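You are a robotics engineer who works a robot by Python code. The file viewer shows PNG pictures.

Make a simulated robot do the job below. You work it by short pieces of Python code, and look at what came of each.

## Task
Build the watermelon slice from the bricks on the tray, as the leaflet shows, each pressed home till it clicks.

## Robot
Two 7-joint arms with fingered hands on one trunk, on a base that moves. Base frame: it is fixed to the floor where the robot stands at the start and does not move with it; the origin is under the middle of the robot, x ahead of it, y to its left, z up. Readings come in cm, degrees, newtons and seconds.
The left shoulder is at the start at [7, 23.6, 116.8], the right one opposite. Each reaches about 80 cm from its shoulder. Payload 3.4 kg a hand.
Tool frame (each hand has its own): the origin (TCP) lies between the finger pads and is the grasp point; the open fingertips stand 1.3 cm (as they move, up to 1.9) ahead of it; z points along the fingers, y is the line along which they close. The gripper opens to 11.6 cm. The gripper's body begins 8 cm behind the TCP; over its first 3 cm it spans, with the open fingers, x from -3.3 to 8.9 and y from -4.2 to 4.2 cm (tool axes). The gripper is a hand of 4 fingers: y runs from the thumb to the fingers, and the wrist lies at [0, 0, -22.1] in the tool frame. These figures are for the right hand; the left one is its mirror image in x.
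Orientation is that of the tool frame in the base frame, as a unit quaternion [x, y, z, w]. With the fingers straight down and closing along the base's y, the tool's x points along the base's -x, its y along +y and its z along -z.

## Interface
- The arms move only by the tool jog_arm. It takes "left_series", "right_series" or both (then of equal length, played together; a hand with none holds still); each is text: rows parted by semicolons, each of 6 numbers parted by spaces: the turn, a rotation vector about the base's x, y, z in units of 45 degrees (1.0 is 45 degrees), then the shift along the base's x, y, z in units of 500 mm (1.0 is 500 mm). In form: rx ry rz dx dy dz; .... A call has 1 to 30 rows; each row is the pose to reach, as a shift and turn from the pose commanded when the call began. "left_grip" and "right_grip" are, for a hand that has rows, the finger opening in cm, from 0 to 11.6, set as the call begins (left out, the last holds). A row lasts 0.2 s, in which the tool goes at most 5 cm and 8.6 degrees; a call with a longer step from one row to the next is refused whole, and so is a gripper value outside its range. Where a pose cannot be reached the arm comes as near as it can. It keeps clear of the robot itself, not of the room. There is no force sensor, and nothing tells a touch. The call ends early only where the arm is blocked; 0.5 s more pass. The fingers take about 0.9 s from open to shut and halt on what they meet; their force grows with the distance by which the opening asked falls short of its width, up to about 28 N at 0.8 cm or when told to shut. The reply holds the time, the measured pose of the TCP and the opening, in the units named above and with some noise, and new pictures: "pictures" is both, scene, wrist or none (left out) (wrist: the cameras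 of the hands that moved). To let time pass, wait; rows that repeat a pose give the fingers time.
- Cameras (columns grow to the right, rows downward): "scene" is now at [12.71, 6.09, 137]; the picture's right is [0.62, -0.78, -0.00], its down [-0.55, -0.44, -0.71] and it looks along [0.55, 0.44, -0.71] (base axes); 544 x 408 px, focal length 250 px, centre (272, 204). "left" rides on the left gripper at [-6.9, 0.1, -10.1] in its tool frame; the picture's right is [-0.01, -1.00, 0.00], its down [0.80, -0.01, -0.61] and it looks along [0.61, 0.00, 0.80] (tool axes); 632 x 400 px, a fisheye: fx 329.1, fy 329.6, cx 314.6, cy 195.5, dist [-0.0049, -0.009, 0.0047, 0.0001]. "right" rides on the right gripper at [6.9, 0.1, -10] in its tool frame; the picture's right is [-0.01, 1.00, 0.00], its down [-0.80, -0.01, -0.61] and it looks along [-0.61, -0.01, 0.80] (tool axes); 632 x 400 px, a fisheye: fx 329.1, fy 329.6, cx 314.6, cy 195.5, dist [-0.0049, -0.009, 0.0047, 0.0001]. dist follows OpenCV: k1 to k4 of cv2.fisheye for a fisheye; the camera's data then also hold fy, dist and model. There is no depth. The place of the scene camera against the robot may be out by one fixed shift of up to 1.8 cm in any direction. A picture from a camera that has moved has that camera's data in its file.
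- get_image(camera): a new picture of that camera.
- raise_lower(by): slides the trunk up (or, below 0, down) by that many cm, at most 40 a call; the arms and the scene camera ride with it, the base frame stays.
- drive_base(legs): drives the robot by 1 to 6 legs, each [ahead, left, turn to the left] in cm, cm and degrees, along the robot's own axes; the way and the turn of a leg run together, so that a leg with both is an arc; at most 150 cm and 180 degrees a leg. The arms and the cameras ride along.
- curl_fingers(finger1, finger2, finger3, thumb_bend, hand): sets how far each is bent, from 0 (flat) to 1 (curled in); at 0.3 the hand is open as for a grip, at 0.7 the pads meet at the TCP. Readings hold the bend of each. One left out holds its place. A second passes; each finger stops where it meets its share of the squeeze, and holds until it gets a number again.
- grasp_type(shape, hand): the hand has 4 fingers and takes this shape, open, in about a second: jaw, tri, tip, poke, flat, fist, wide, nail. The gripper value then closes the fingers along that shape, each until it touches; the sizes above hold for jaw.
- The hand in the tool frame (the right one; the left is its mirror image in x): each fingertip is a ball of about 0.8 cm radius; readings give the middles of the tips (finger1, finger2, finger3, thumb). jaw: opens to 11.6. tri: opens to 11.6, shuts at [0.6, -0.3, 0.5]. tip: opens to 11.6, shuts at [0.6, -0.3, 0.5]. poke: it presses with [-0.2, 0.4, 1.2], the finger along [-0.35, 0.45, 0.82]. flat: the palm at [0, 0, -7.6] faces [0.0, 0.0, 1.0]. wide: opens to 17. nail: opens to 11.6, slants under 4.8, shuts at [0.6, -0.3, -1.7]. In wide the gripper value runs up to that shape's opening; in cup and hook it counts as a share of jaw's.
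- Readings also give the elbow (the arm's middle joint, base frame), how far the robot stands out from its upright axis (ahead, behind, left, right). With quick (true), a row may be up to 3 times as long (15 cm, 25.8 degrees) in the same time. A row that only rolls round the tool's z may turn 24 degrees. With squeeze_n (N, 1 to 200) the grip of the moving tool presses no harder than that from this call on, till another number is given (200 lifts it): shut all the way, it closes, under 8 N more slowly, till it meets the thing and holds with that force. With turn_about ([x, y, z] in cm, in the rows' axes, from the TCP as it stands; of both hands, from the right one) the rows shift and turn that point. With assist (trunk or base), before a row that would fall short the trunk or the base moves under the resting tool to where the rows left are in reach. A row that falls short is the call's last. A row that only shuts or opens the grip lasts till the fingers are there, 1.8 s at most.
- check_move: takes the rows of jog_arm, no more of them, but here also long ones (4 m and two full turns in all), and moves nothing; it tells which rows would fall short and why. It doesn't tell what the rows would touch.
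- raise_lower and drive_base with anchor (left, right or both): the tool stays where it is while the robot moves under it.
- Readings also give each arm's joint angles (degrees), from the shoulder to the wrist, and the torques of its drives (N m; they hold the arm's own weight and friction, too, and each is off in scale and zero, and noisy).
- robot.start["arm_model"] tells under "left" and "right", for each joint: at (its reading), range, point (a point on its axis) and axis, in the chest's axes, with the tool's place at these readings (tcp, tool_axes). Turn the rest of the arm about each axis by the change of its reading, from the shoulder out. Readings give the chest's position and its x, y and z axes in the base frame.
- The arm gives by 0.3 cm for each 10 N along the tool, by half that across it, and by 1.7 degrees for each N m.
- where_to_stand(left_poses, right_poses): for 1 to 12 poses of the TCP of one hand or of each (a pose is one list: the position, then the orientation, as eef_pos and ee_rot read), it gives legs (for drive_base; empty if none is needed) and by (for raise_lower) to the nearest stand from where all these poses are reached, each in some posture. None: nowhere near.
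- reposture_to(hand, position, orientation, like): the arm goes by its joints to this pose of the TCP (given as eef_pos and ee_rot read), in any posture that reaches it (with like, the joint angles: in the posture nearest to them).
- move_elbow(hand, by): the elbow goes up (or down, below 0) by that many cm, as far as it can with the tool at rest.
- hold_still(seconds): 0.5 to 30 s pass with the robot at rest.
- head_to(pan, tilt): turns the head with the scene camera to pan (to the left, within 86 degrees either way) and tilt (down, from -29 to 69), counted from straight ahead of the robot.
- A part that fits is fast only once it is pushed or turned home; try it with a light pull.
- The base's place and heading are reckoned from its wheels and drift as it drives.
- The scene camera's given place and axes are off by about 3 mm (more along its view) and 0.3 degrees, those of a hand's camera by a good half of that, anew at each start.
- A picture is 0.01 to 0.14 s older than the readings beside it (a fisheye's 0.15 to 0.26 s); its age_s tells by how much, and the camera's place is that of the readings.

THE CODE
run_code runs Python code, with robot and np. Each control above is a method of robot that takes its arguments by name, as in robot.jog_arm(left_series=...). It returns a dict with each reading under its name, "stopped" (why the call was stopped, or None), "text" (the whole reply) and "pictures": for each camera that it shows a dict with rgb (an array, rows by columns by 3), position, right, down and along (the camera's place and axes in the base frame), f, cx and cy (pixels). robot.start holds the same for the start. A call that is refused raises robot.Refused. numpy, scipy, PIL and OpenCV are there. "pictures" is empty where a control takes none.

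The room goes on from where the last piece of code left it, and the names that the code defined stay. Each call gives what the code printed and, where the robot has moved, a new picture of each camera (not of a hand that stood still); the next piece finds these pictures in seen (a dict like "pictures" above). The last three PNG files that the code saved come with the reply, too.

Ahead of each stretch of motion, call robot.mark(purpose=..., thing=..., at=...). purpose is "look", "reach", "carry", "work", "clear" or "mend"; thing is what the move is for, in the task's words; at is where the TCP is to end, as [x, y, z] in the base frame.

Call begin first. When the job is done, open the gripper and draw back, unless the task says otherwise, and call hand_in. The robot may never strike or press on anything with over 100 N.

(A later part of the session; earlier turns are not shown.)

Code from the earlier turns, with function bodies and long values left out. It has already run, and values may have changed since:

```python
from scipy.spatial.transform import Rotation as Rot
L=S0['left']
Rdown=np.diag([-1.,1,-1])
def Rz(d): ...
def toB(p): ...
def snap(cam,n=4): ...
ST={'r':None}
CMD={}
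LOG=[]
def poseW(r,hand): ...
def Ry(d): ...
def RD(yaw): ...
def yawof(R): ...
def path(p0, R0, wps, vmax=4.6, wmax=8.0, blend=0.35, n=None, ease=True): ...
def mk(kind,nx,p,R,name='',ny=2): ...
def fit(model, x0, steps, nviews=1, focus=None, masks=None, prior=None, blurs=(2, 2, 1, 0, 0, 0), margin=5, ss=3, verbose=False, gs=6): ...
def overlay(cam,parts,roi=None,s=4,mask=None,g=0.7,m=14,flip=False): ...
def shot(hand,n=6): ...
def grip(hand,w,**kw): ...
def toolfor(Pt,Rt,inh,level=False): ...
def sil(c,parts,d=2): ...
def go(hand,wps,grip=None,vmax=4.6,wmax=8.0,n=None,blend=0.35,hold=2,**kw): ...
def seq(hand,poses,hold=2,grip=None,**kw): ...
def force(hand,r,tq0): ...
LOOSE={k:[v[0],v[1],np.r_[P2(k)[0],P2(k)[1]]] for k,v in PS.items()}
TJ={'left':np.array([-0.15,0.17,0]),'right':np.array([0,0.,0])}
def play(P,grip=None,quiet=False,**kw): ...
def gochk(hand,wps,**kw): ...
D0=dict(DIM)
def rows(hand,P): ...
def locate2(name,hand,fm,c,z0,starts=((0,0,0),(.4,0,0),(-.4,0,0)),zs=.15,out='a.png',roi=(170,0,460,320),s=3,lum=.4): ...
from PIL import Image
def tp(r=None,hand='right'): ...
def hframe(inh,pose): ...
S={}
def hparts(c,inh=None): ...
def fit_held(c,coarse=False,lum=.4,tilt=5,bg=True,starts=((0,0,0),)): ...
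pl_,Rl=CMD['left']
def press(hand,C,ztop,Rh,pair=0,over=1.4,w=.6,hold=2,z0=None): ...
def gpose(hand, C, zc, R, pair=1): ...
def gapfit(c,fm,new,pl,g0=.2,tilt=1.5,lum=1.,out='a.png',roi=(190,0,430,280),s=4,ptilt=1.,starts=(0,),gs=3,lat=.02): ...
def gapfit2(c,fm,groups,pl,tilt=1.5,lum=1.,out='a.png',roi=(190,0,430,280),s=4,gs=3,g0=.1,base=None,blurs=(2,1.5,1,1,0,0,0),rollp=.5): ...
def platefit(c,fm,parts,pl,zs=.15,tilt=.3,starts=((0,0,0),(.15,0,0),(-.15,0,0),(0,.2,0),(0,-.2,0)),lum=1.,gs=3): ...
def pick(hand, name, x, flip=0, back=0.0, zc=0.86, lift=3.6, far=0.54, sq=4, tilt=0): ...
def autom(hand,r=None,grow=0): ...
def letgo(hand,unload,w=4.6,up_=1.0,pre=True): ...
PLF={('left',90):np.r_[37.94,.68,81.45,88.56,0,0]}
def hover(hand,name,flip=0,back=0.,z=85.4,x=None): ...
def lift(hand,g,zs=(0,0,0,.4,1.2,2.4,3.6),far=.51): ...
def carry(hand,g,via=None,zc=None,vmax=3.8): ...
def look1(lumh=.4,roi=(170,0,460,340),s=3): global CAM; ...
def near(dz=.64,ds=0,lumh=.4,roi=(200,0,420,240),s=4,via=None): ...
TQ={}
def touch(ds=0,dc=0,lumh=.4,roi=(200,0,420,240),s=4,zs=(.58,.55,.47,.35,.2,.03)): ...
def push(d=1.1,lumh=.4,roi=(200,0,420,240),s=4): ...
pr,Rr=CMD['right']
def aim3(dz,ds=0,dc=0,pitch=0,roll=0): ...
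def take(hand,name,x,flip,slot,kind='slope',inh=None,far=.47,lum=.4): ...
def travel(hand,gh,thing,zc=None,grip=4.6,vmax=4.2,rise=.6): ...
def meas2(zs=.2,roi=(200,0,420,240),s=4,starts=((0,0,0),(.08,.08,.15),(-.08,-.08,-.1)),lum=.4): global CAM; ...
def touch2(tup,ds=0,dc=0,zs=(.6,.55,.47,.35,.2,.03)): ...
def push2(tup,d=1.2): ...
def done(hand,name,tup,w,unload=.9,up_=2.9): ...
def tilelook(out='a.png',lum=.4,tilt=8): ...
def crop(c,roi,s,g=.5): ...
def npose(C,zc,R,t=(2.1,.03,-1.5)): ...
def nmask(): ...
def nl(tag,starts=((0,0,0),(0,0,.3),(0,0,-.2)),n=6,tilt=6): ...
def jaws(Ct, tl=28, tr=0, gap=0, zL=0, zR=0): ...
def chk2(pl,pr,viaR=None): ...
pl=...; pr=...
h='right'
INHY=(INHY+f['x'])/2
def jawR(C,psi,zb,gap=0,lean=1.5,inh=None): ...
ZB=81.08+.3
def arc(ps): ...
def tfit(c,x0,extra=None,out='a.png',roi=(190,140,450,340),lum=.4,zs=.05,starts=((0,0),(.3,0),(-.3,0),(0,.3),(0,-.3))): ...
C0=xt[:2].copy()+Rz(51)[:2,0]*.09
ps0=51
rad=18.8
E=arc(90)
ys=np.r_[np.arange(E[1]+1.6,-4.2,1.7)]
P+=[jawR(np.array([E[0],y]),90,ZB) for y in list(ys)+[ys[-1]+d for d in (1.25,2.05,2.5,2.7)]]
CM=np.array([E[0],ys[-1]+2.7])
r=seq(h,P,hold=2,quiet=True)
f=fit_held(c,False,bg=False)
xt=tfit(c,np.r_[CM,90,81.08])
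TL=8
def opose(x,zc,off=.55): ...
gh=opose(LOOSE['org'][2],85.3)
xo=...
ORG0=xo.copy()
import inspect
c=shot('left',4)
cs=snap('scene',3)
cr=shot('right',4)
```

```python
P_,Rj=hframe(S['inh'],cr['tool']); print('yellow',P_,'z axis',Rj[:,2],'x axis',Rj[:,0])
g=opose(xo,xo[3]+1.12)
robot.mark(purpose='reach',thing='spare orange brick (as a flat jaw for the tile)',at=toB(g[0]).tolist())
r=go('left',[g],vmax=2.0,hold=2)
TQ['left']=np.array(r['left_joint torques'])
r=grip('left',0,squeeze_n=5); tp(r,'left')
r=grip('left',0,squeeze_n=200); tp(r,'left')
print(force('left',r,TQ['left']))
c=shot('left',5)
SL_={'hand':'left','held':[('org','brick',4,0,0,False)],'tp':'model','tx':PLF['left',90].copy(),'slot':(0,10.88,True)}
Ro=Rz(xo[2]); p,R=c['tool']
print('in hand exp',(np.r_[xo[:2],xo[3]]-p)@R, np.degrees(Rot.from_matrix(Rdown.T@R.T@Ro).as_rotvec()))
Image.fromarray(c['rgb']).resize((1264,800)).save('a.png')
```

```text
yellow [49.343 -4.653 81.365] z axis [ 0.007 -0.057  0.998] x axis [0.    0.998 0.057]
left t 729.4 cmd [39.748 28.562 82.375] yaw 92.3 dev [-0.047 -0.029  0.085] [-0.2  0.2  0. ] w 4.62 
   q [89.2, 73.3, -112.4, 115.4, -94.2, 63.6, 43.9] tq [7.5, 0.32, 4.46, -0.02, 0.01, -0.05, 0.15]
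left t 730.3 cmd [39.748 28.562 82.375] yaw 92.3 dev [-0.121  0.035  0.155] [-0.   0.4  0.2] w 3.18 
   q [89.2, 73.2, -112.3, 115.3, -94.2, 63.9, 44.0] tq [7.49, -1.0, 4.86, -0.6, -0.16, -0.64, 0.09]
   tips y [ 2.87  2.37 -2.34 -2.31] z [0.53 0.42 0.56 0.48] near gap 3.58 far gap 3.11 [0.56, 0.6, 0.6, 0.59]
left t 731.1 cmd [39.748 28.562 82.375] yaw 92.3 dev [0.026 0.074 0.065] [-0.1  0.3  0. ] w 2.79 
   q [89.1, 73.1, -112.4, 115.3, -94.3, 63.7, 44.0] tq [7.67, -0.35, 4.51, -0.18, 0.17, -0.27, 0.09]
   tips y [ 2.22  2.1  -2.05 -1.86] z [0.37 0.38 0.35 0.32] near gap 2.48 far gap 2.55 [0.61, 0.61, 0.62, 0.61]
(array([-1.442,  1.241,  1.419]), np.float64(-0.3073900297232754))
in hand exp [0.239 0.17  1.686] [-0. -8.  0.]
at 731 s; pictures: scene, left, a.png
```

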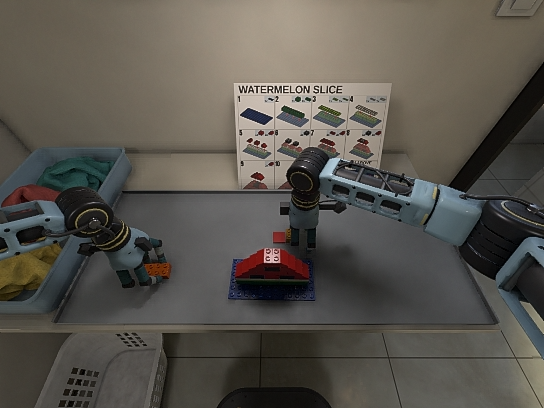

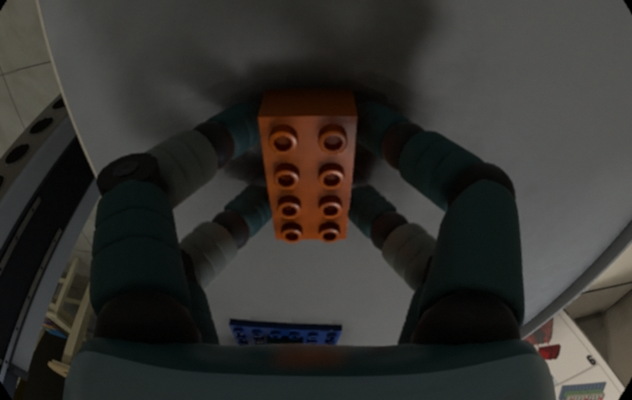

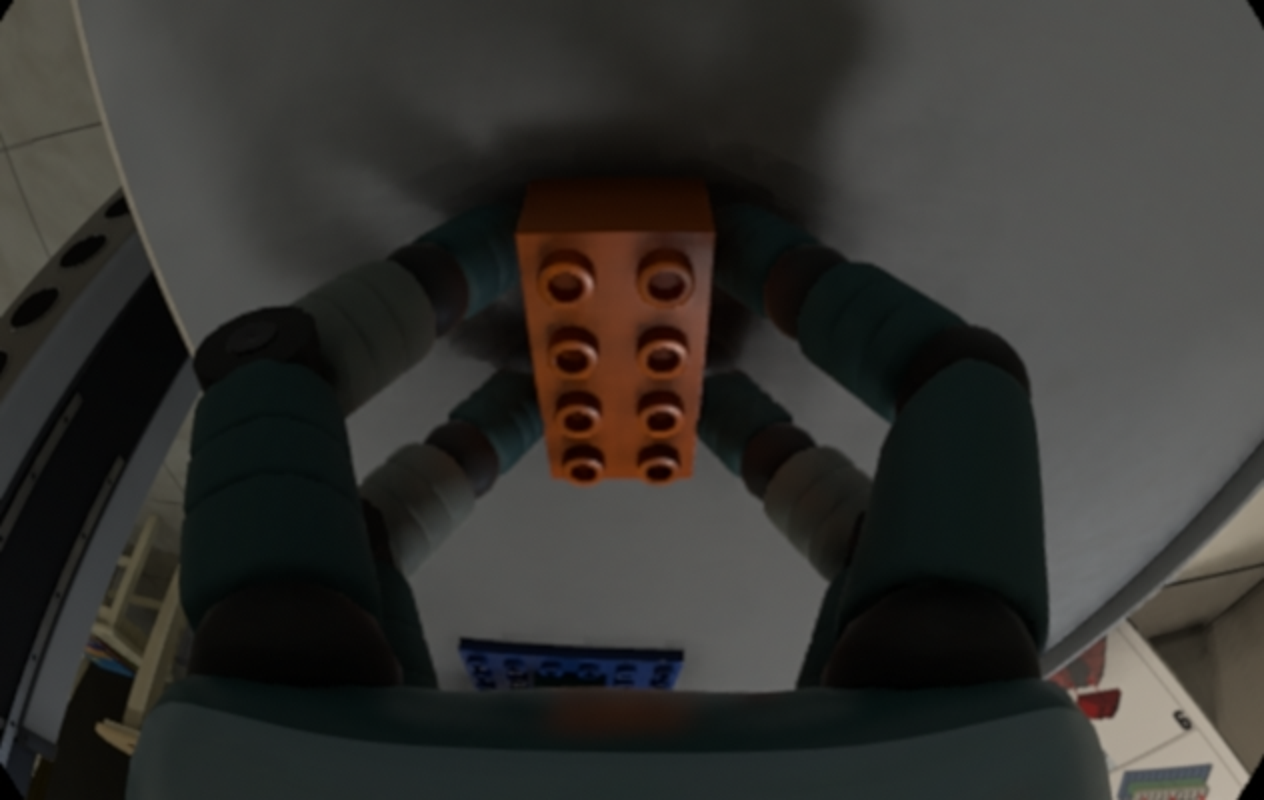

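```python
SR_=dict(S)
SL_['inh']=np.array([.239,.17,1.686,0,-8,0.]); SL_['fm']=autom('left')
def use(h):
    global SR_,SL_
    if S['hand']=='left': SL_=dict(S)
    else: SR_=dict(S)
    S.clear(); S.update(SL_ if h=='left' else SR_)
use('left')
f=fit_held(c,coarse=True,bg=False,starts=((0,0,0),(0,0,-.15),(.1,0,0))); print(f['x'],f['rms'])
Image.fromarray(overlay(c,hparts(c),roi=(220,70,400,270),s=5,mask=S['fm'])).save('a.png')
P_,Ro=hframe(S['inh'],c['tool']); print(P_,Ro)
```

```text
[ 0.101  0.224  1.806  0.308 -7.999  0.939] [4.3]
[39.539 28.201 80.6  ] [[-0.057 -0.998  0.006]
 [ 0.998 -0.057  0.   ]
 [ 0.     0.007  1.   ]]
at 731 s; pictures: a.png
```

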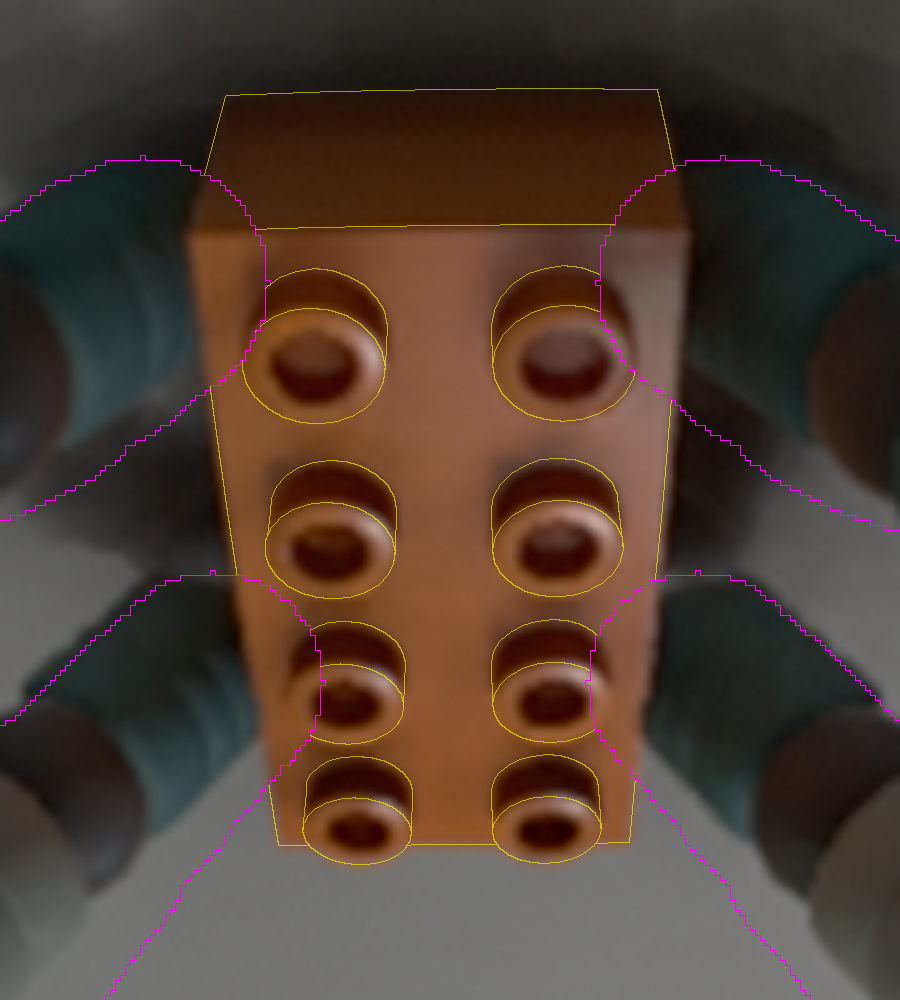

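```python
INHO=S['inh'].copy()
def jawL(C,psi,zb,gap=0,lean=1.5,inh=None):
    inh=INHO if inh is None else inh
    Rj=Rz(psi)@Ry(lean); e=np.r_[C[:2],zb]+Rz(psi)[:,0]*(1.585+gap)
    return toolfor(e+Rj[:,0]*3.185,Rj,inh)
OFF=np.array([.29,.30,.35])
CL=np.array([49.43,-1.56])-OFF[:2]
g=jawL(CL,90,81.35,gap=2.0); print(g)
p0,R0=CMD['left']
robot.mark(purpose='carry',thing='spare orange brick (flat jaw) to the red tile',at=toB(g[0]).tolist())
r=gochk('left',[(p0+[.3,-.3,1.8],R0),(np.array([47.6,19.,84.6]),g[1]),(g[0]+[0,3,.6],g[1]),g],vmax=3.6)
tp(r,'left')
c=shot('left',5); cr=shot('right',5); cs=snap('scene',4)
Image.fromarray(crop(cs,(200,130,380,310),6,.8)).save('a.png')
Image.fromarray(crop(c,(150,60,480,360),3,.7)).save('b.png')
Image.fromarray(crop(cr,(150,100,480,400),3,.6)).save('c.png')
```

```text
(array([49.358,  5.304, 83.033]), array([[-0.017, -1.   ,  0.004],
       [-0.986,  0.016, -0.165],
       [ 0.165, -0.007, -0.986]]))
left t 734.2 cmd [49.358  5.304 83.033] yaw 89.0 dev [ 0.016 -0.092 -0.043] [-0.1 -0.1 -0. ] w 2.8 
   q [87.5, 25.2, -107.6, 86.3, -86.4, 62.6, 58.9] tq [13.65, 0.04, 5.9, -0.61, 0.04, -0.29, 0.11]
   tips y [ 2.22  2.1  -2.05 -1.86] z [0.37 0.38 0.35 0.32] near gap 2.48 far gap 2.55 [0.61, 0.61, 0.62, 0.61]
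at 734 s; pictures: scene, left, a.png, b.png, c.png
```

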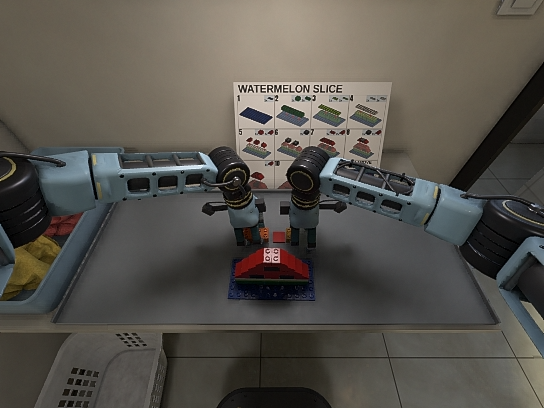

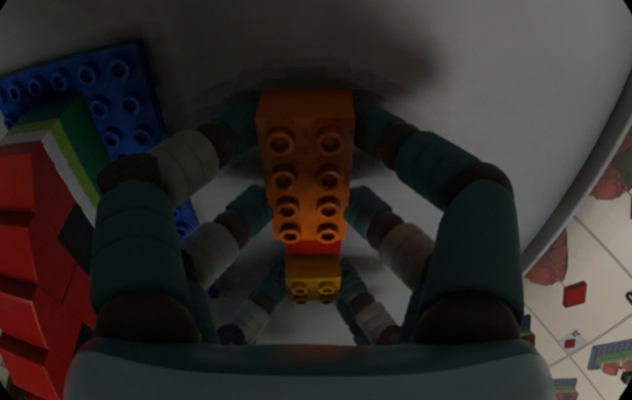

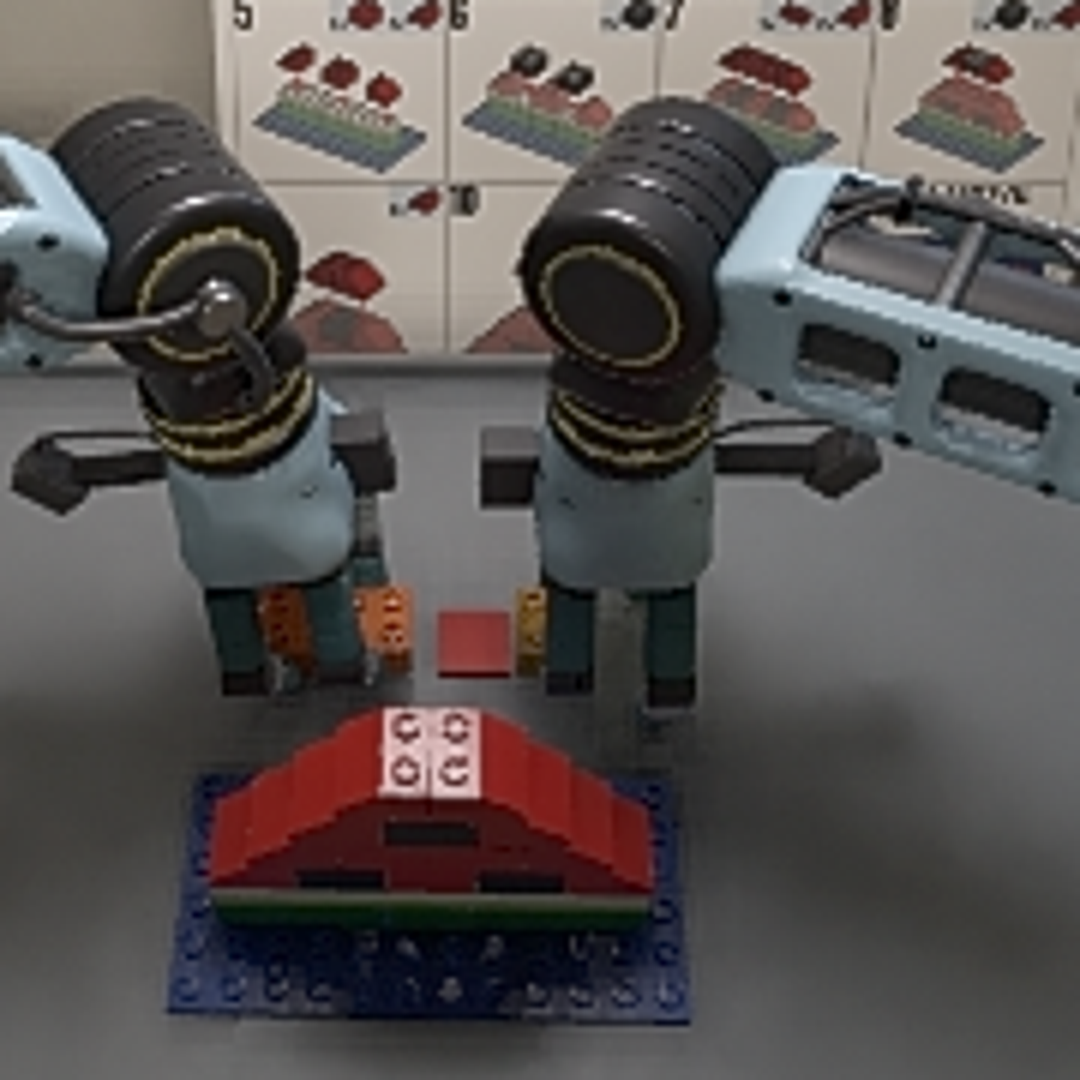

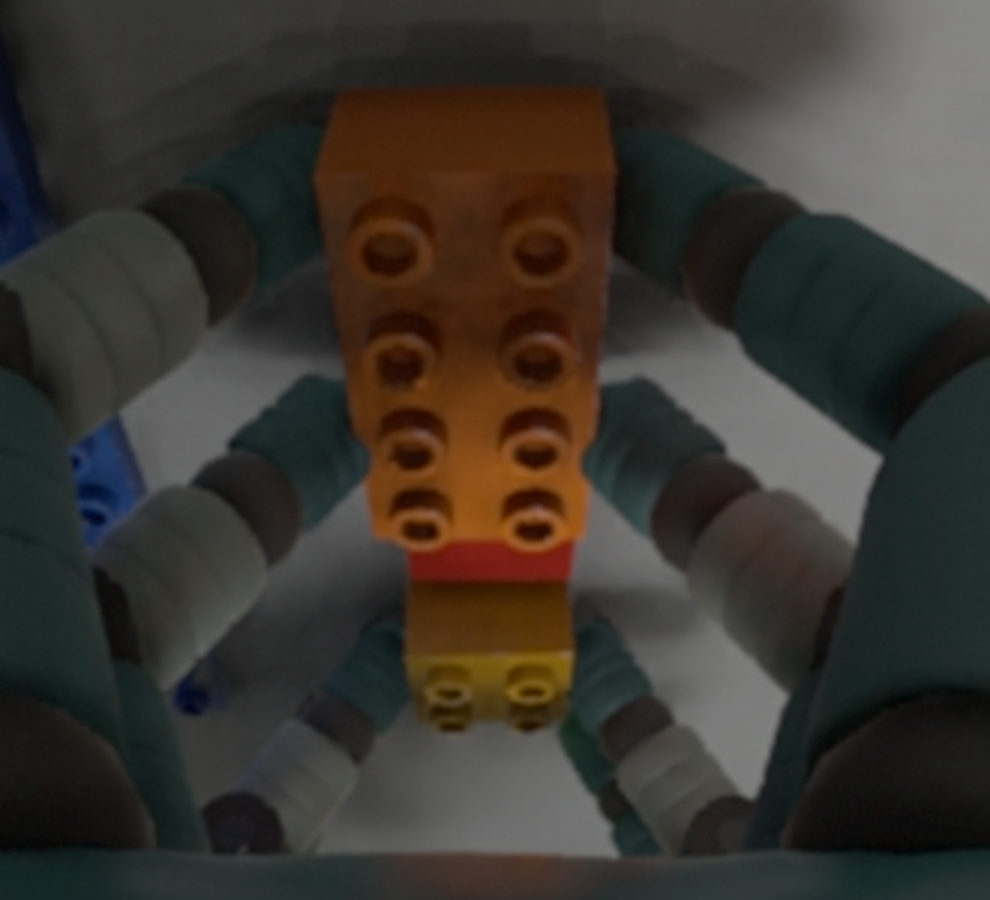

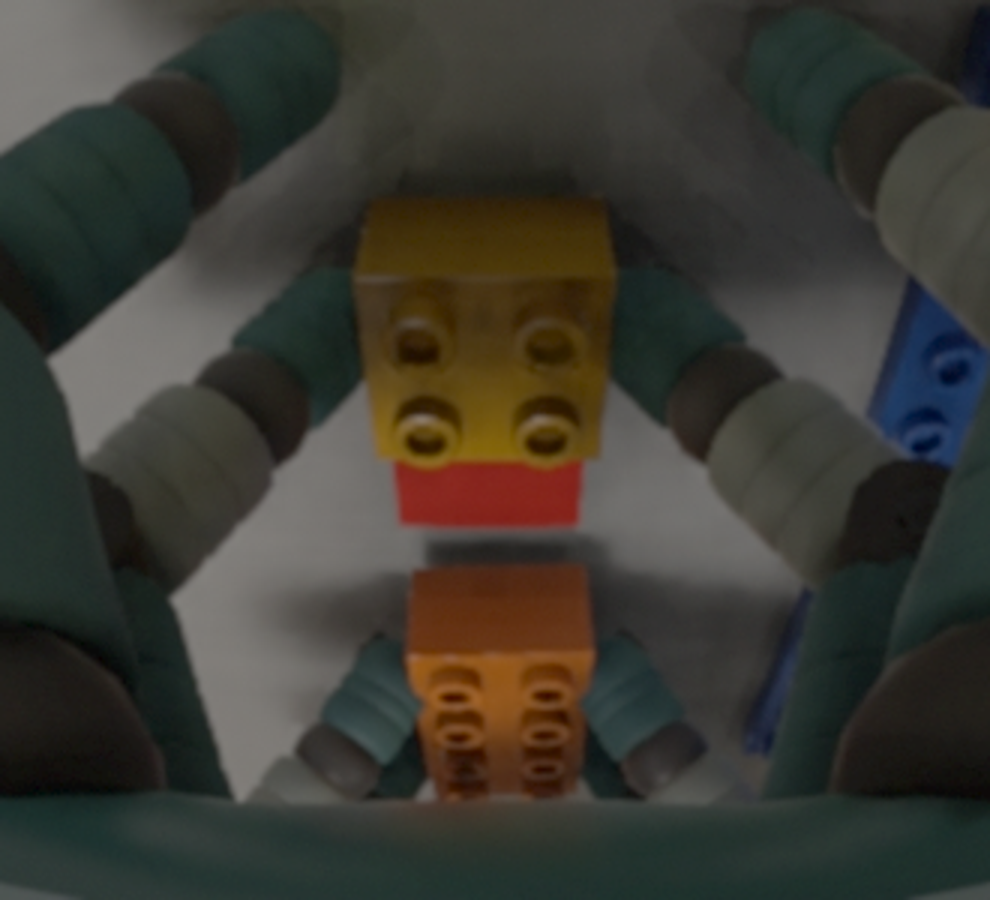

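```python
use('left'); S['fm']=autom('left'); f=fit_held(c,bg=False); print('org in hand',f['x'],f['rms']); INHO=S['inh'].copy()
Po,Ro=hframe(S['inh'],c['tool'])
use('right'); S['fm']=autom('right'); f=fit_held(cr,bg=False); print('yel in hand',f['x'],f['rms'])
Py,Ry_=hframe(S['inh'],cr['tool'])
print('orange (left frame)',Po,Ro[:,0],Ro[:,2]); print('yellow (right frame)',Py,Ry_[:,0],Ry_[:,2])
def other(cam,mask,nx,P,R,hand,out,roi):
    m=lambda y,v:(cam,[mk('brick',nx,P+y[:3],Rot.from_rotvec(np.radians(y[3:6])).as_matrix()@R)])
    best=None
    for d in ((0,0,0),(.2,0,0),(-.2,0,0),(0,.3,0),(0,-.3,0)):
        f=fit(m,np.r_[np.array(D0[hand])+d,0,0,0],[.03,.03,.03,.5,.5,.5],masks=[mask],blurs=(2,1.5,1,1,0,0),prior=[1,1,1,.5,.5,.7],lum=.4)
        if best is None or f['rms'][0]<best['rms'][0]: best=f
    print('offset',best['x'],best['rms'])
    Image.fromarray(overlay(cam,m(best['x'],0)[1],roi=roi,s=6,g=.6,mask=mask)).save(out)
    return best['x']
D0={'right':OFF,'left':-OFF}
mr=autom('right')|sil(cr,hparts(cr),2)
oR=other(cr,mr,4,Po,Ro,'right','a.png',(240,240,400,380))
use('left'); ml=autom('left')|sil(c,hparts(c),2)
oL=other(c,ml,2,Py,Ry_,'left','b.png',(240,200,400,340))
use('right'); xt=tfit(cr,np.array([49.43,-1.56,90.4,81.13]),out='c.png')
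```

```text
org in hand [ 0.12   0.267  1.769 -0.581 -8.012  1.212] [3.1]
yel in hand [-1.896 -0.047  1.353  1.207 -4.106  0.241] [3.5]
orange (left frame) [49.097  4.898 81.306] [-0.006  1.    -0.026] [-0.015  0.026  1.   ]
yellow (right frame) [49.327 -4.668 81.385] [-0.     0.998  0.06 ] [ 0.013 -0.06   0.998]
offset [ 0.148 -0.465  0.422  0.408 -0.363  0.101] [3.4]
offset [-0.161  0.355 -0.01   0.172 -0.209 -0.215] [5.1]
tile [49.414 -1.337 89.735 81.073] [2.8] | in the yellow frame [ 3.307 -0.094 -0.508] yaw diff 179.7
at 734 s; pictures: a.png, b.png, c.png
```

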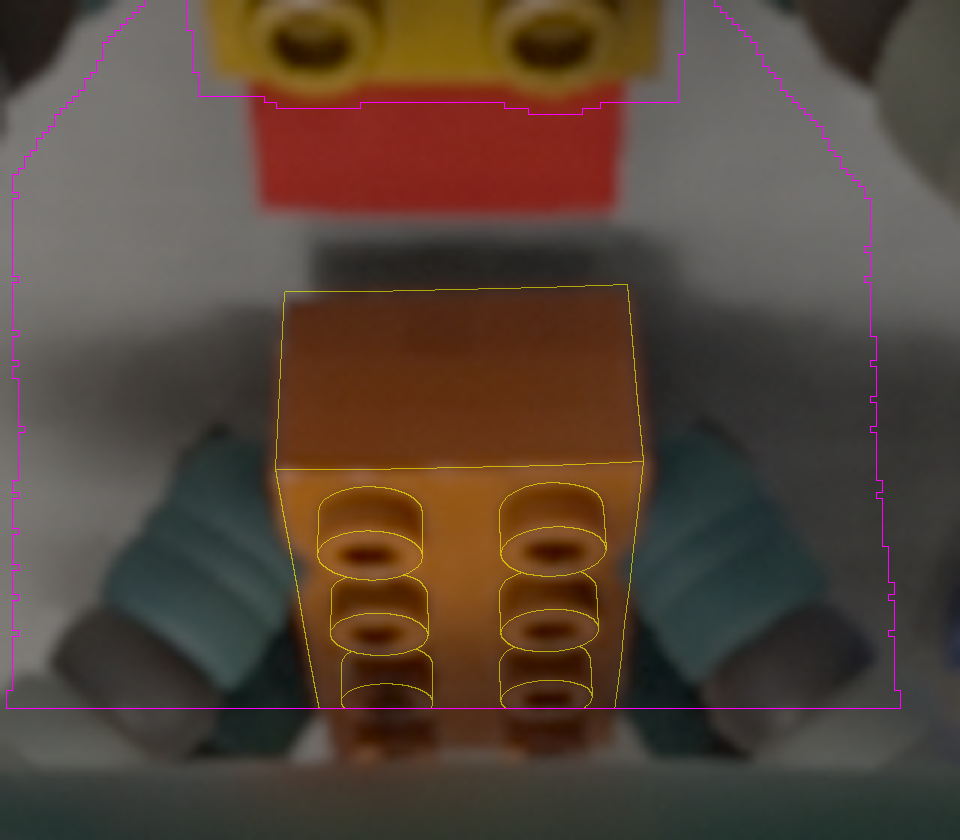

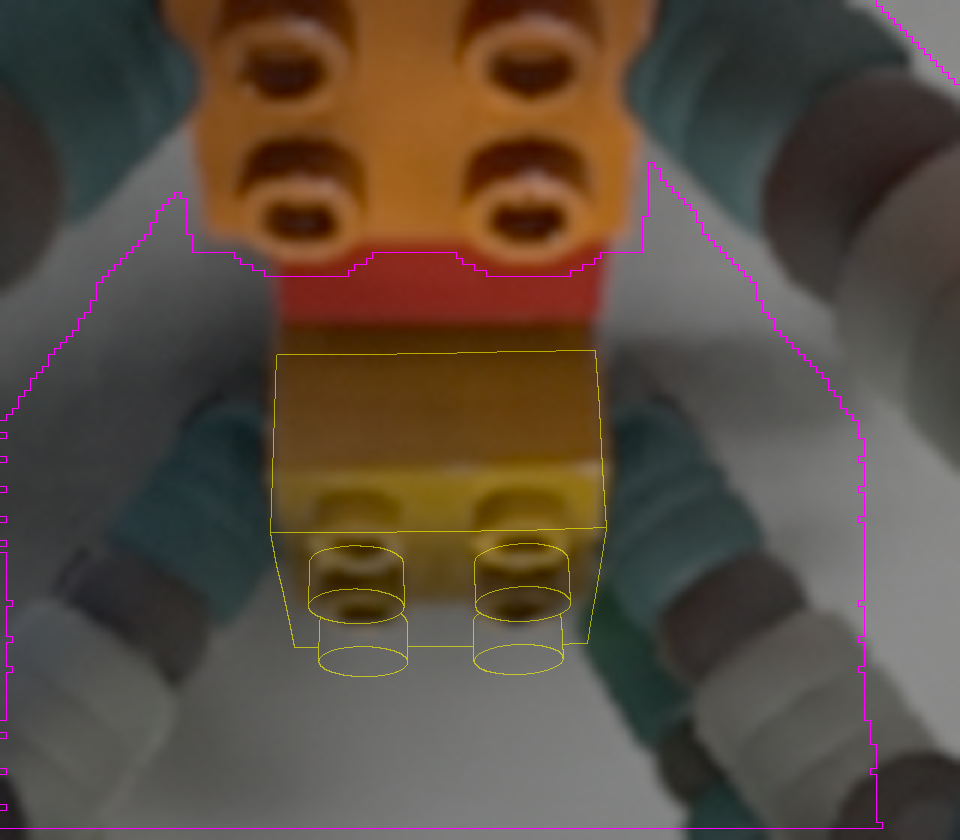

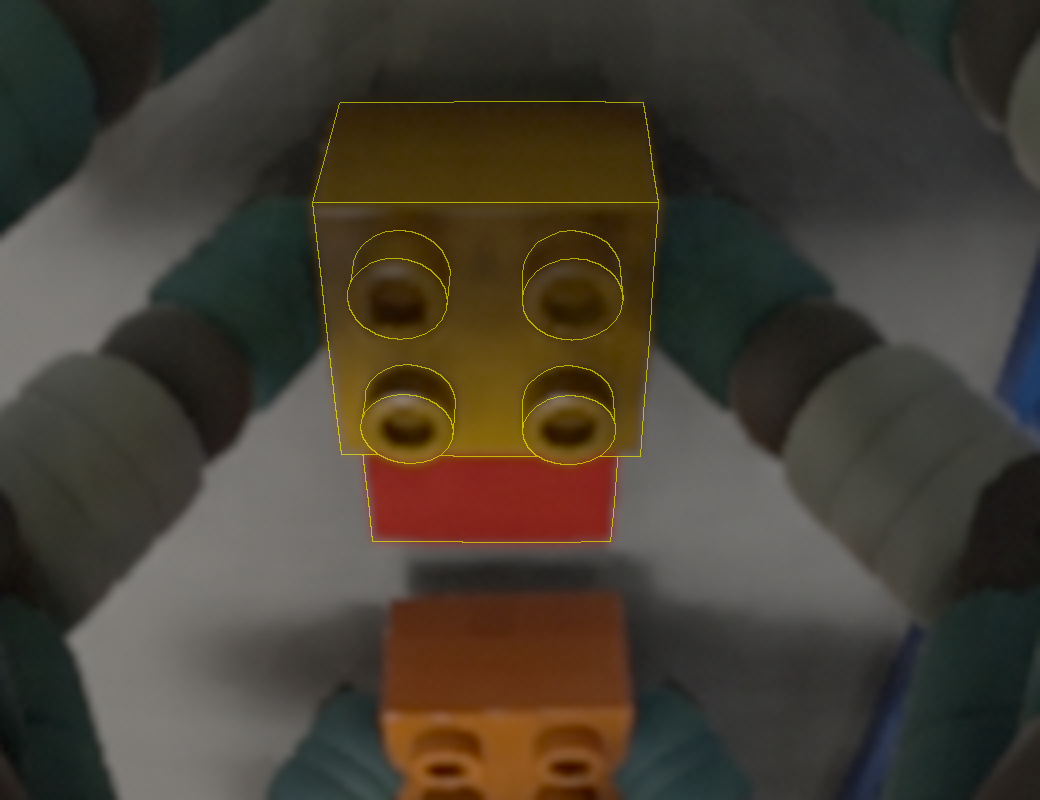

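```python
D0={'right':np.array([.15,-.4,.4]),'left':np.array([-.15,.6,-.5])}
oL=other(c,ml,2,Py,Ry_,'left','b.png',(240,200,400,340))
print(c['position'],cr['position'])
```

```text
offset [-0.152  1.216 -0.684  0.329 -0.051  0.198] [5.1]
[49.37  13.781 91.885] [ 49.037 -13.296  92.89 ]
at 734 s; pictures: b.png
```

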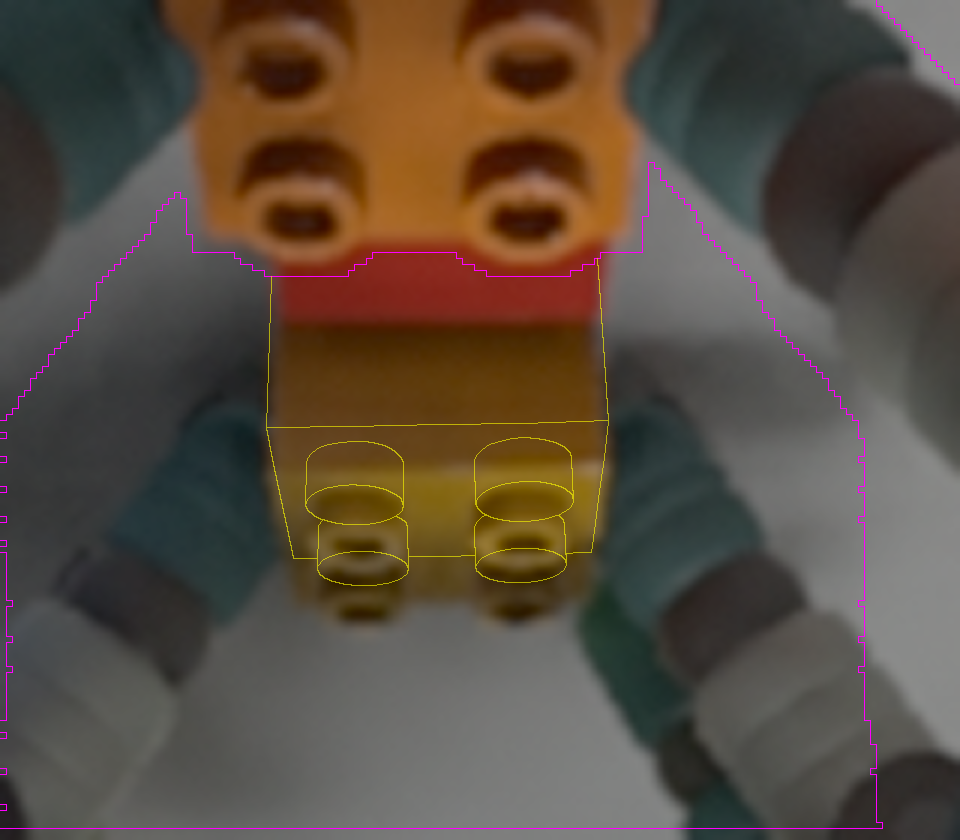

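```python
def other(cam,mask,nx,P,R,d0,out,roi,extra=(),blurs=(1,1,0,0)):
    m=lambda y,v:(cam,[mk('brick',nx,P+y[:3],Rot.from_rotvec(np.radians(y[3:6])).as_matrix()@R)])
    f=fit(m,np.r_[np.array(d0),0,0,0],[.03,.03,.03,.5,.5,.5],masks=[mask],blurs=blurs,prior=[1,1,1,.5,.5,.7],lum=.4)
    print('offset',f['x'],f['rms'])
    if out: Image.fromarray(overlay(cam,m(f['x'],0)[1],roi=roi,s=6,g=.6,mask=mask)).save(out)
    return f['x']
ml2=ml.copy(); ml2[:257]=1
oL=other(c,ml2,2,Py,Ry_,(-.15,.87,-.41),'b.png',(240,200,400,340))
# ray intersection of the two offset estimates
dR=(Po+oR[:3]-Ro[:,0]*2.5+[0,0,1.5])-cr['position']; dR/=np.linalg.norm(dR)
dL=(Py+oL[:3]+Ry_[:,0]*1+[0,0,1.5])-c['position']; dL/=np.linalg.norm(dL)
A=np.c_[dR,dL]; t=np.linalg.lstsq(A,-oL[:3]-oR[:3],rcond=None)[0]; print(t,oR[:3]+t[0]*dR,-(oL[:3]+t[1]*dL))
```

```text
offset [-0.159  0.703 -0.446 -0.518  0.133  0.146] [4.7]
[-0.156  0.121] [ 0.146 -0.597  0.505] [ 0.16  -0.597  0.505]
at 734 s; pictures: b.png
```

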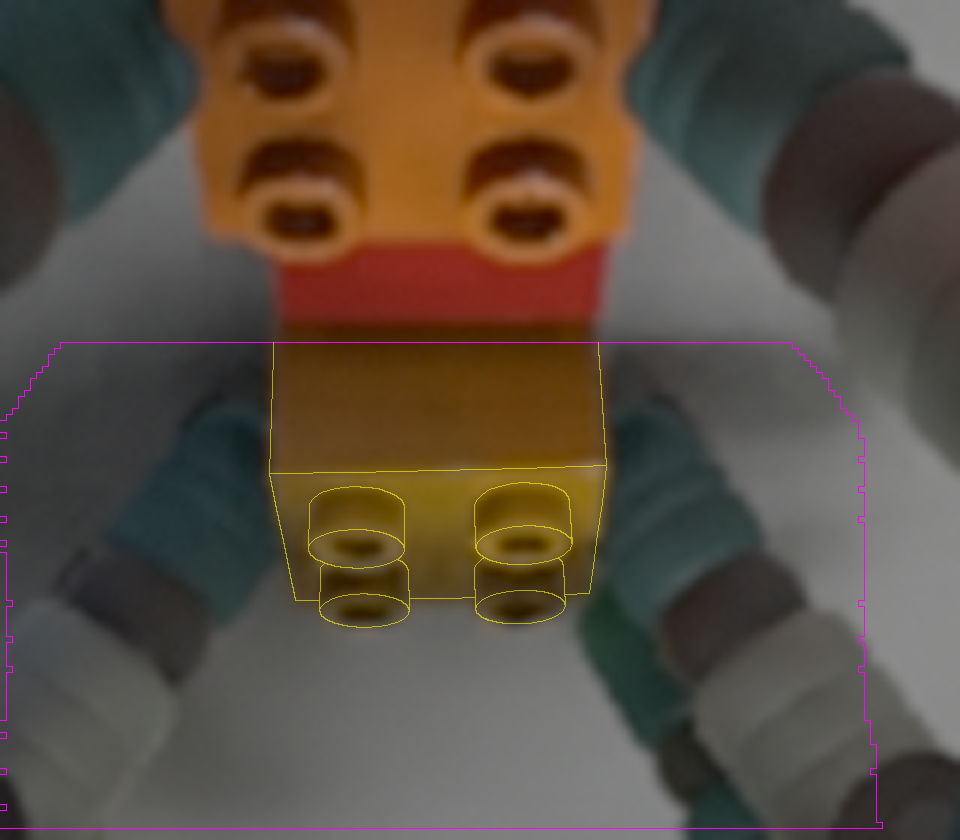

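```python
OFF=np.array([.15,-.6,.5])
TQ['left']=np.mean([x['left_joint torques'] for x in c['rs']],0); TQ['right']=np.mean([x['right_joint torques'] for x in cr['rs']],0)
pl,Rl=CMD['left']; pr,Rr=CMD['right']
Rl2=Rz(-.3)@Rl
L=[(pl+[.04,-.2,-.2],Rl),(pl+[.1,-.5,-.45],Rl2),(pl+[.1,-.8,-.5],Rl2),(pl+[.1,-1.0,-.5],Rl2),(pl+[.1,-1.13,-.5],Rl2),(pl+[.1,-1.25,-.5],Rl2)]
Rr_=[(pr+[0,0,-.03],Rr),(pr+[0,0,-.07],Rr),(pr+[0,0,-.1],Rr),(pr+[0,0,-.1],Rr),(pr+[0,.05,-.1],Rr),(pr+[0,.1,-.1],Rr)]
robot.mark(purpose='reach',thing='red 2x2 tile (between the two spare bricks)',at=toB(L[-1][0]).tolist())
r=play({'left':L+[L[-1]]*2,'right':Rr_+[Rr_[-1]]*2})
def look2(n=5,roi=(235,170,395,370)):
    global c,cr,Po,Ro,Py,Ry_,oR
    c=shot('left',n); cr=shot('right',n)
    for h,cc in (('left',c),('right',cr)):
        rr=dict(cc['rs'][-1]); rr[h+'_joint torques']=np.mean([x[h+'_joint torques'] for x in cc['rs']],0); print(h,'force',force(h,rr,TQ[h]),'dev',np.mean([poseW(x,h)[0] for x in cc['rs']],0)-CMD[h][0])
    use('left'); S['fm']=autom('left'); f=fit_held(c,bg=False); print('org in hand',f['x'],f['rms']); Po,Ro=hframe(S['inh'],c['tool'])
    use('right'); S['fm']=autom('right'); f=fit_held(cr,bg=False); print('yel in hand',f['x'],f['rms']); Py,Ry_=hframe(S['inh'],cr['tool'])
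    eo=Po+OFF-Ro[:,0]*3.185; ey=Py+Ry_[:,0]*1.585
    print('edges: orange',eo,'yellow',ey,'gap %.3f'%(eo[1]-ey[1]),'leans org %.1f yel %.1f'%(np.degrees(Ro[1,2]),-np.degrees(Ry_[1,2])),'yaws %.1f %.1f'%(np.degrees(np.arctan2(Ro[1,0],Ro[0,0])),np.degrees(np.arctan2(Ry_[1,0],Ry_[0,0]))))
    Image.fromarray(np.hstack([crop(c,roi,4,.6),crop(cr,roi,4,.6)])).save('b.png')
look2()
cs=snap('scene',4); Image.fromarray(crop(cs,(235,190,325,280),10,.8)).save('a.png')
```

```text
Traceback (most recent call last):
  File "code356", line 2, in <module>
    TQ['left']=np.mean([x['left_joint torques'] for x in c['rs']],0); TQ['right']=np.mean([x['right_joint torques'] for x in cr['rs']],0)
                        ~^^^^^^^^^^^^^^^^^^^^^^
KeyError: 'left_joint torques'
at 734 s; pictures: none, as the robot has not moved
```

```python
print(list(c['rs'][0].keys())); 
pl,Rl=CMD['left']; pr,Rr=CMD['right']
TQ['left']=np.array(LOG[-1]['left_joint torques']); TQ['right']=np.array(LOG[-1]['right_joint torques'])
Rl2=Rz(-.3)@Rl
L=[(pl+[.04,-.2,-.2],Rl),(pl+[.1,-.5,-.45],Rl2),(pl+[.1,-.8,-.5],Rl2),(pl+[.1,-1.0,-.5],Rl2),(pl+[.1,-1.13,-.5],Rl2),(pl+[.1,-1.25,-.5],Rl2)]
Rr_=[(pr+[0,0,-.03],Rr),(pr+[0,0,-.07],Rr),(pr+[0,0,-.1],Rr),(pr+[0,0,-.1],Rr),(pr+[0,.05,-.1],Rr),(pr+[0,.1,-.1],Rr)]
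robot.mark(purpose='reach',thing='red 2x2 tile (between the two spare bricks)',at=toB(L[-1][0]).tolist())
r=play({'left':L+[L[-1]]*2,'right':Rr_+[Rr_[-1]]*2})
def look2(n=5,roi=(235,170,395,370)):
    global c,cr,Po,Ro,Py,Ry_,oR
    c=shot('left',n); cr=shot('right',n)
    for h in ('left','right'): print(h,'force',force(h,LOG[-1],TQ[h]))
    use('left'); S['fm']=autom('left'); f=fit_held(c,bg=False); print('org in hand',f['x'],f['rms']); Po,Ro=hframe(S['inh'],c['tool'])
    use('right'); S['fm']=autom('right'); f=fit_held(cr,bg=False); print('yel in hand',f['x'],f['rms']); Py,Ry_=hframe(S['inh'],cr['tool'])
    eo=Po+OFF-Ro[:,0]*3.185; ey=Py+Ry_[:,0]*1.585
    print('edges: orange',eo,'yellow',ey,'gap %.3f'%(eo[1]-ey[1]),'leans org %.1f yel %.1f'%(np.degrees(Ro[1,2]),-np.degrees(Ry_[1,2])),'yaws %.1f %.1f'%(np.degrees(np.arctan2(Ro[1,0],Ro[0,0])),np.degrees(np.arctan2(Ry_[1,0],Ry_[0,0]))))
    Image.fromarray(np.hstack([crop(c,roi,4,.6),crop(cr,roi,4,.6)])).save('b.png')
look2()
cs=snap('scene',4); Image.fromarray(crop(cs,(235,190,325,280),10,.8)).save('a.png')
```

```text
['stopped', 'text', 'taken']
left t 735.8 cmd [49.458  4.054 82.533] yaw 88.7 dev [ 0.066  0.1   -0.033] [-0.1 -0.1  0.3] w 2.8 
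   q [86.8, 22.7, -107.5, 84.2, -86.6, 62.4, 59.4] tq [14.29, 0.02, 5.97, -0.34, 0.05, -0.25, 0.15]
right t 735.8 cmd [49.262 -6.448 82.66 ] yaw 89.8 dev [-0.189  0.009 -0.02 ] [-0.1  0.2 -0.2] w 4.77 
   q [69.4, 22.4, -83.8, 83.7, 70.5, -86.6, -118.7] tq [12.98, -0.41, 5.36, 1.86, -0.03, 0.18, 0.07]
left force (array([ 0.767, -0.537, -1.675]), np.float64(-0.9908929993983274))
right force (array([ 0.054, -0.133,  0.722]), np.float64(0.7063647032626665))
org in hand [ 0.123  0.268  1.771 -0.623 -7.963  1.206] [2.9]
yel in hand [-1.877 -0.057  1.345  0.949 -3.801  0.176] [3.3]
edges: orange [49.345 -0.138 81.391] yellow [49.338 -3.005 81.379] gap 2.866 leans org 1.5 yel 3.1 yaws 90.0 90.0
at 736 s; pictures: scene, left, b.png, a.png
```

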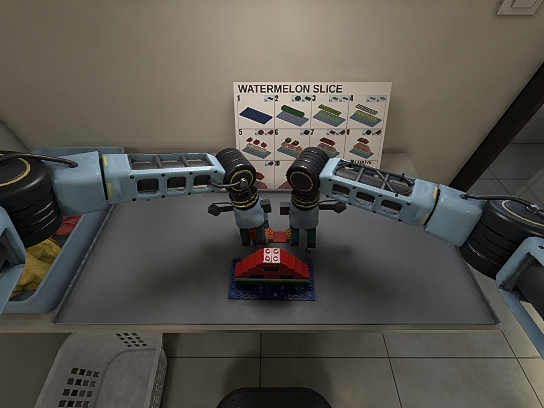

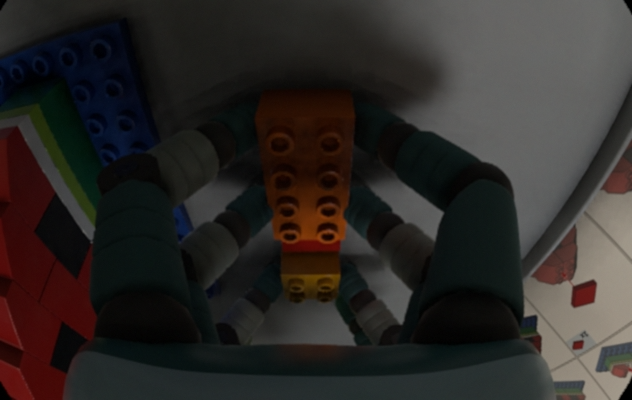

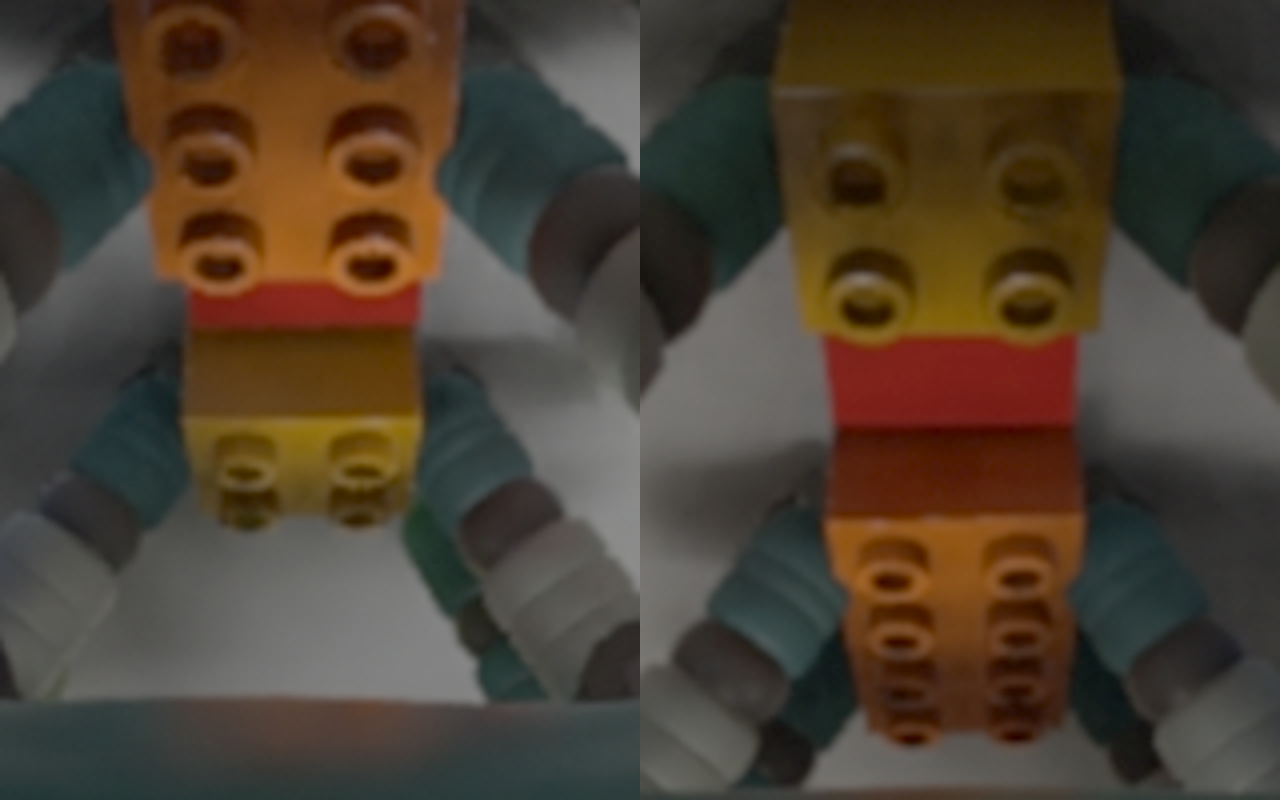

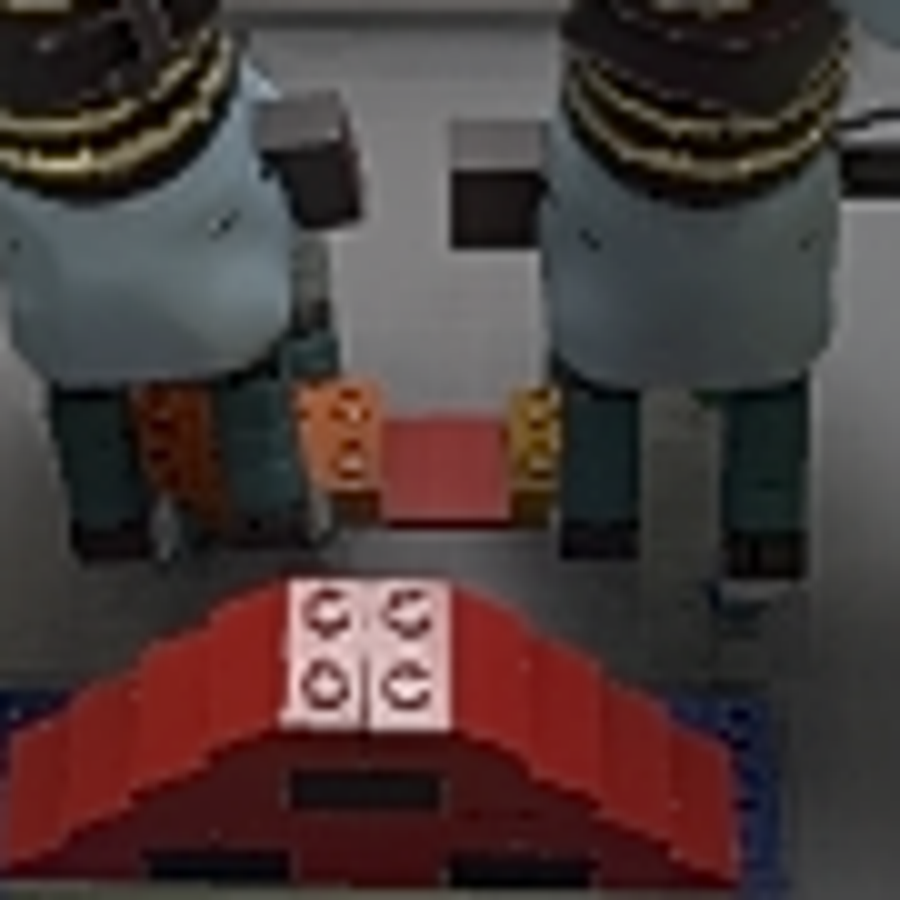

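```python
def pairfit(out=True):
    global oR,oL
    use('right'); mr=autom('right')|sil(cr,hparts(cr),2); mr[:279]=1
    use('left'); ml=autom('left')|sil(c,hparts(c),2); ml[:254]=1
    oR=other(cr,mr,4,Po,Ro,OFF,'a.png' if out else None,(240,240,400,380))
    oL=other(c,ml,2,Py,Ry_,-OFF,'b.png' if out else None,(240,200,400,340))
    dR=(Po+oR[:3]-Ro[:,0]*2.5+[0,0,1.5])-cr['position']; dR/=np.linalg.norm(dR)
    dL=(Py+oL[:3]+Ry_[:,0]*1+[0,0,1.5])-c['position']; dL/=np.linalg.norm(dL)
    t=np.linalg.lstsq(np.c_[dR,dL],-oL[:3]-oR[:3],rcond=None)[0]; o=oR[:3]+t[0]*dR
    eo=Po+o-Ro[:,0]*3.185; ey=Py+Ry_[:,0]*1.585; print('offset',o,t,'real gap %.3f dz %.3f dx %.3f'%(eo[1]-ey[1],eo[2]-ey[2],eo[0]-ey[0])); use('right')
    return o
o=pairfit()
for l in LOG[-6:]: print(l['time_s'],l['left_joint torques'],l['right_joint torques'],poseW(l,'left')[0],poseW(l,'right')[0])
```

```text
offset [ 0.19  -0.362  0.538  0.765 -0.444  0.498] [4.2]
offset [-0.228  0.38  -0.503 -0.613 -0.151 -0.249] [4.4]
offset [ 0.19  -0.343  0.524] [0.023 0.042] real gap 3.123 dz 0.036 dx 0.047
728.4 [8.25, -1.22, 5.78, -0.32, 0.15, -0.17, 0.17] [12.92, -1.05, 5.49, 2.05, 0.03, 0.1, 0.03] [39.926 28.413 85.71 ] [49.286 -6.461 82.69 ]
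729.4 [7.5, 0.32, 4.46, -0.02, 0.01, -0.05, 0.15] [12.61, -0.44, 5.47, 1.58, -0.02, 0.13, -0.05] [39.701 28.533 82.46 ] [49.268 -6.487 82.71 ]
730.3 [7.49, -1.0, 4.86, -0.6, -0.16, -0.64, 0.09] [12.44, -1.69, 5.11, 1.57, 0.01, 0.21, -0.04] [39.627 28.597 82.53 ] [49.249 -6.481 82.71 ]
731.1 [7.67, -0.35, 4.51, -0.18, 0.17, -0.27, 0.09] [13.52, -0.39, 5.28, 2.06, -0.06, 0.09, 0.08] [39.774 28.636 82.44 ] [49.293 -6.473 82.69 ]
734.2 [13.65, 0.04, 5.9, -0.61, 0.04, -0.29, 0.11] [13.07, -0.32, 5.92, 1.82, -0.05, 0.1, 0.0] [49.374  5.212 82.99 ] [49.248 -6.554 82.72 ]
735.8 [14.29, 0.02, 5.97, -0.34, 0.05, -0.25, 0.15] [12.98, -0.41, 5.36, 1.86, -0.03, 0.18, 0.07] [49.524  4.153 82.5  ] [49.074 -6.439 82.64 ]
at 736 s; pictures: a.png, b.png
```

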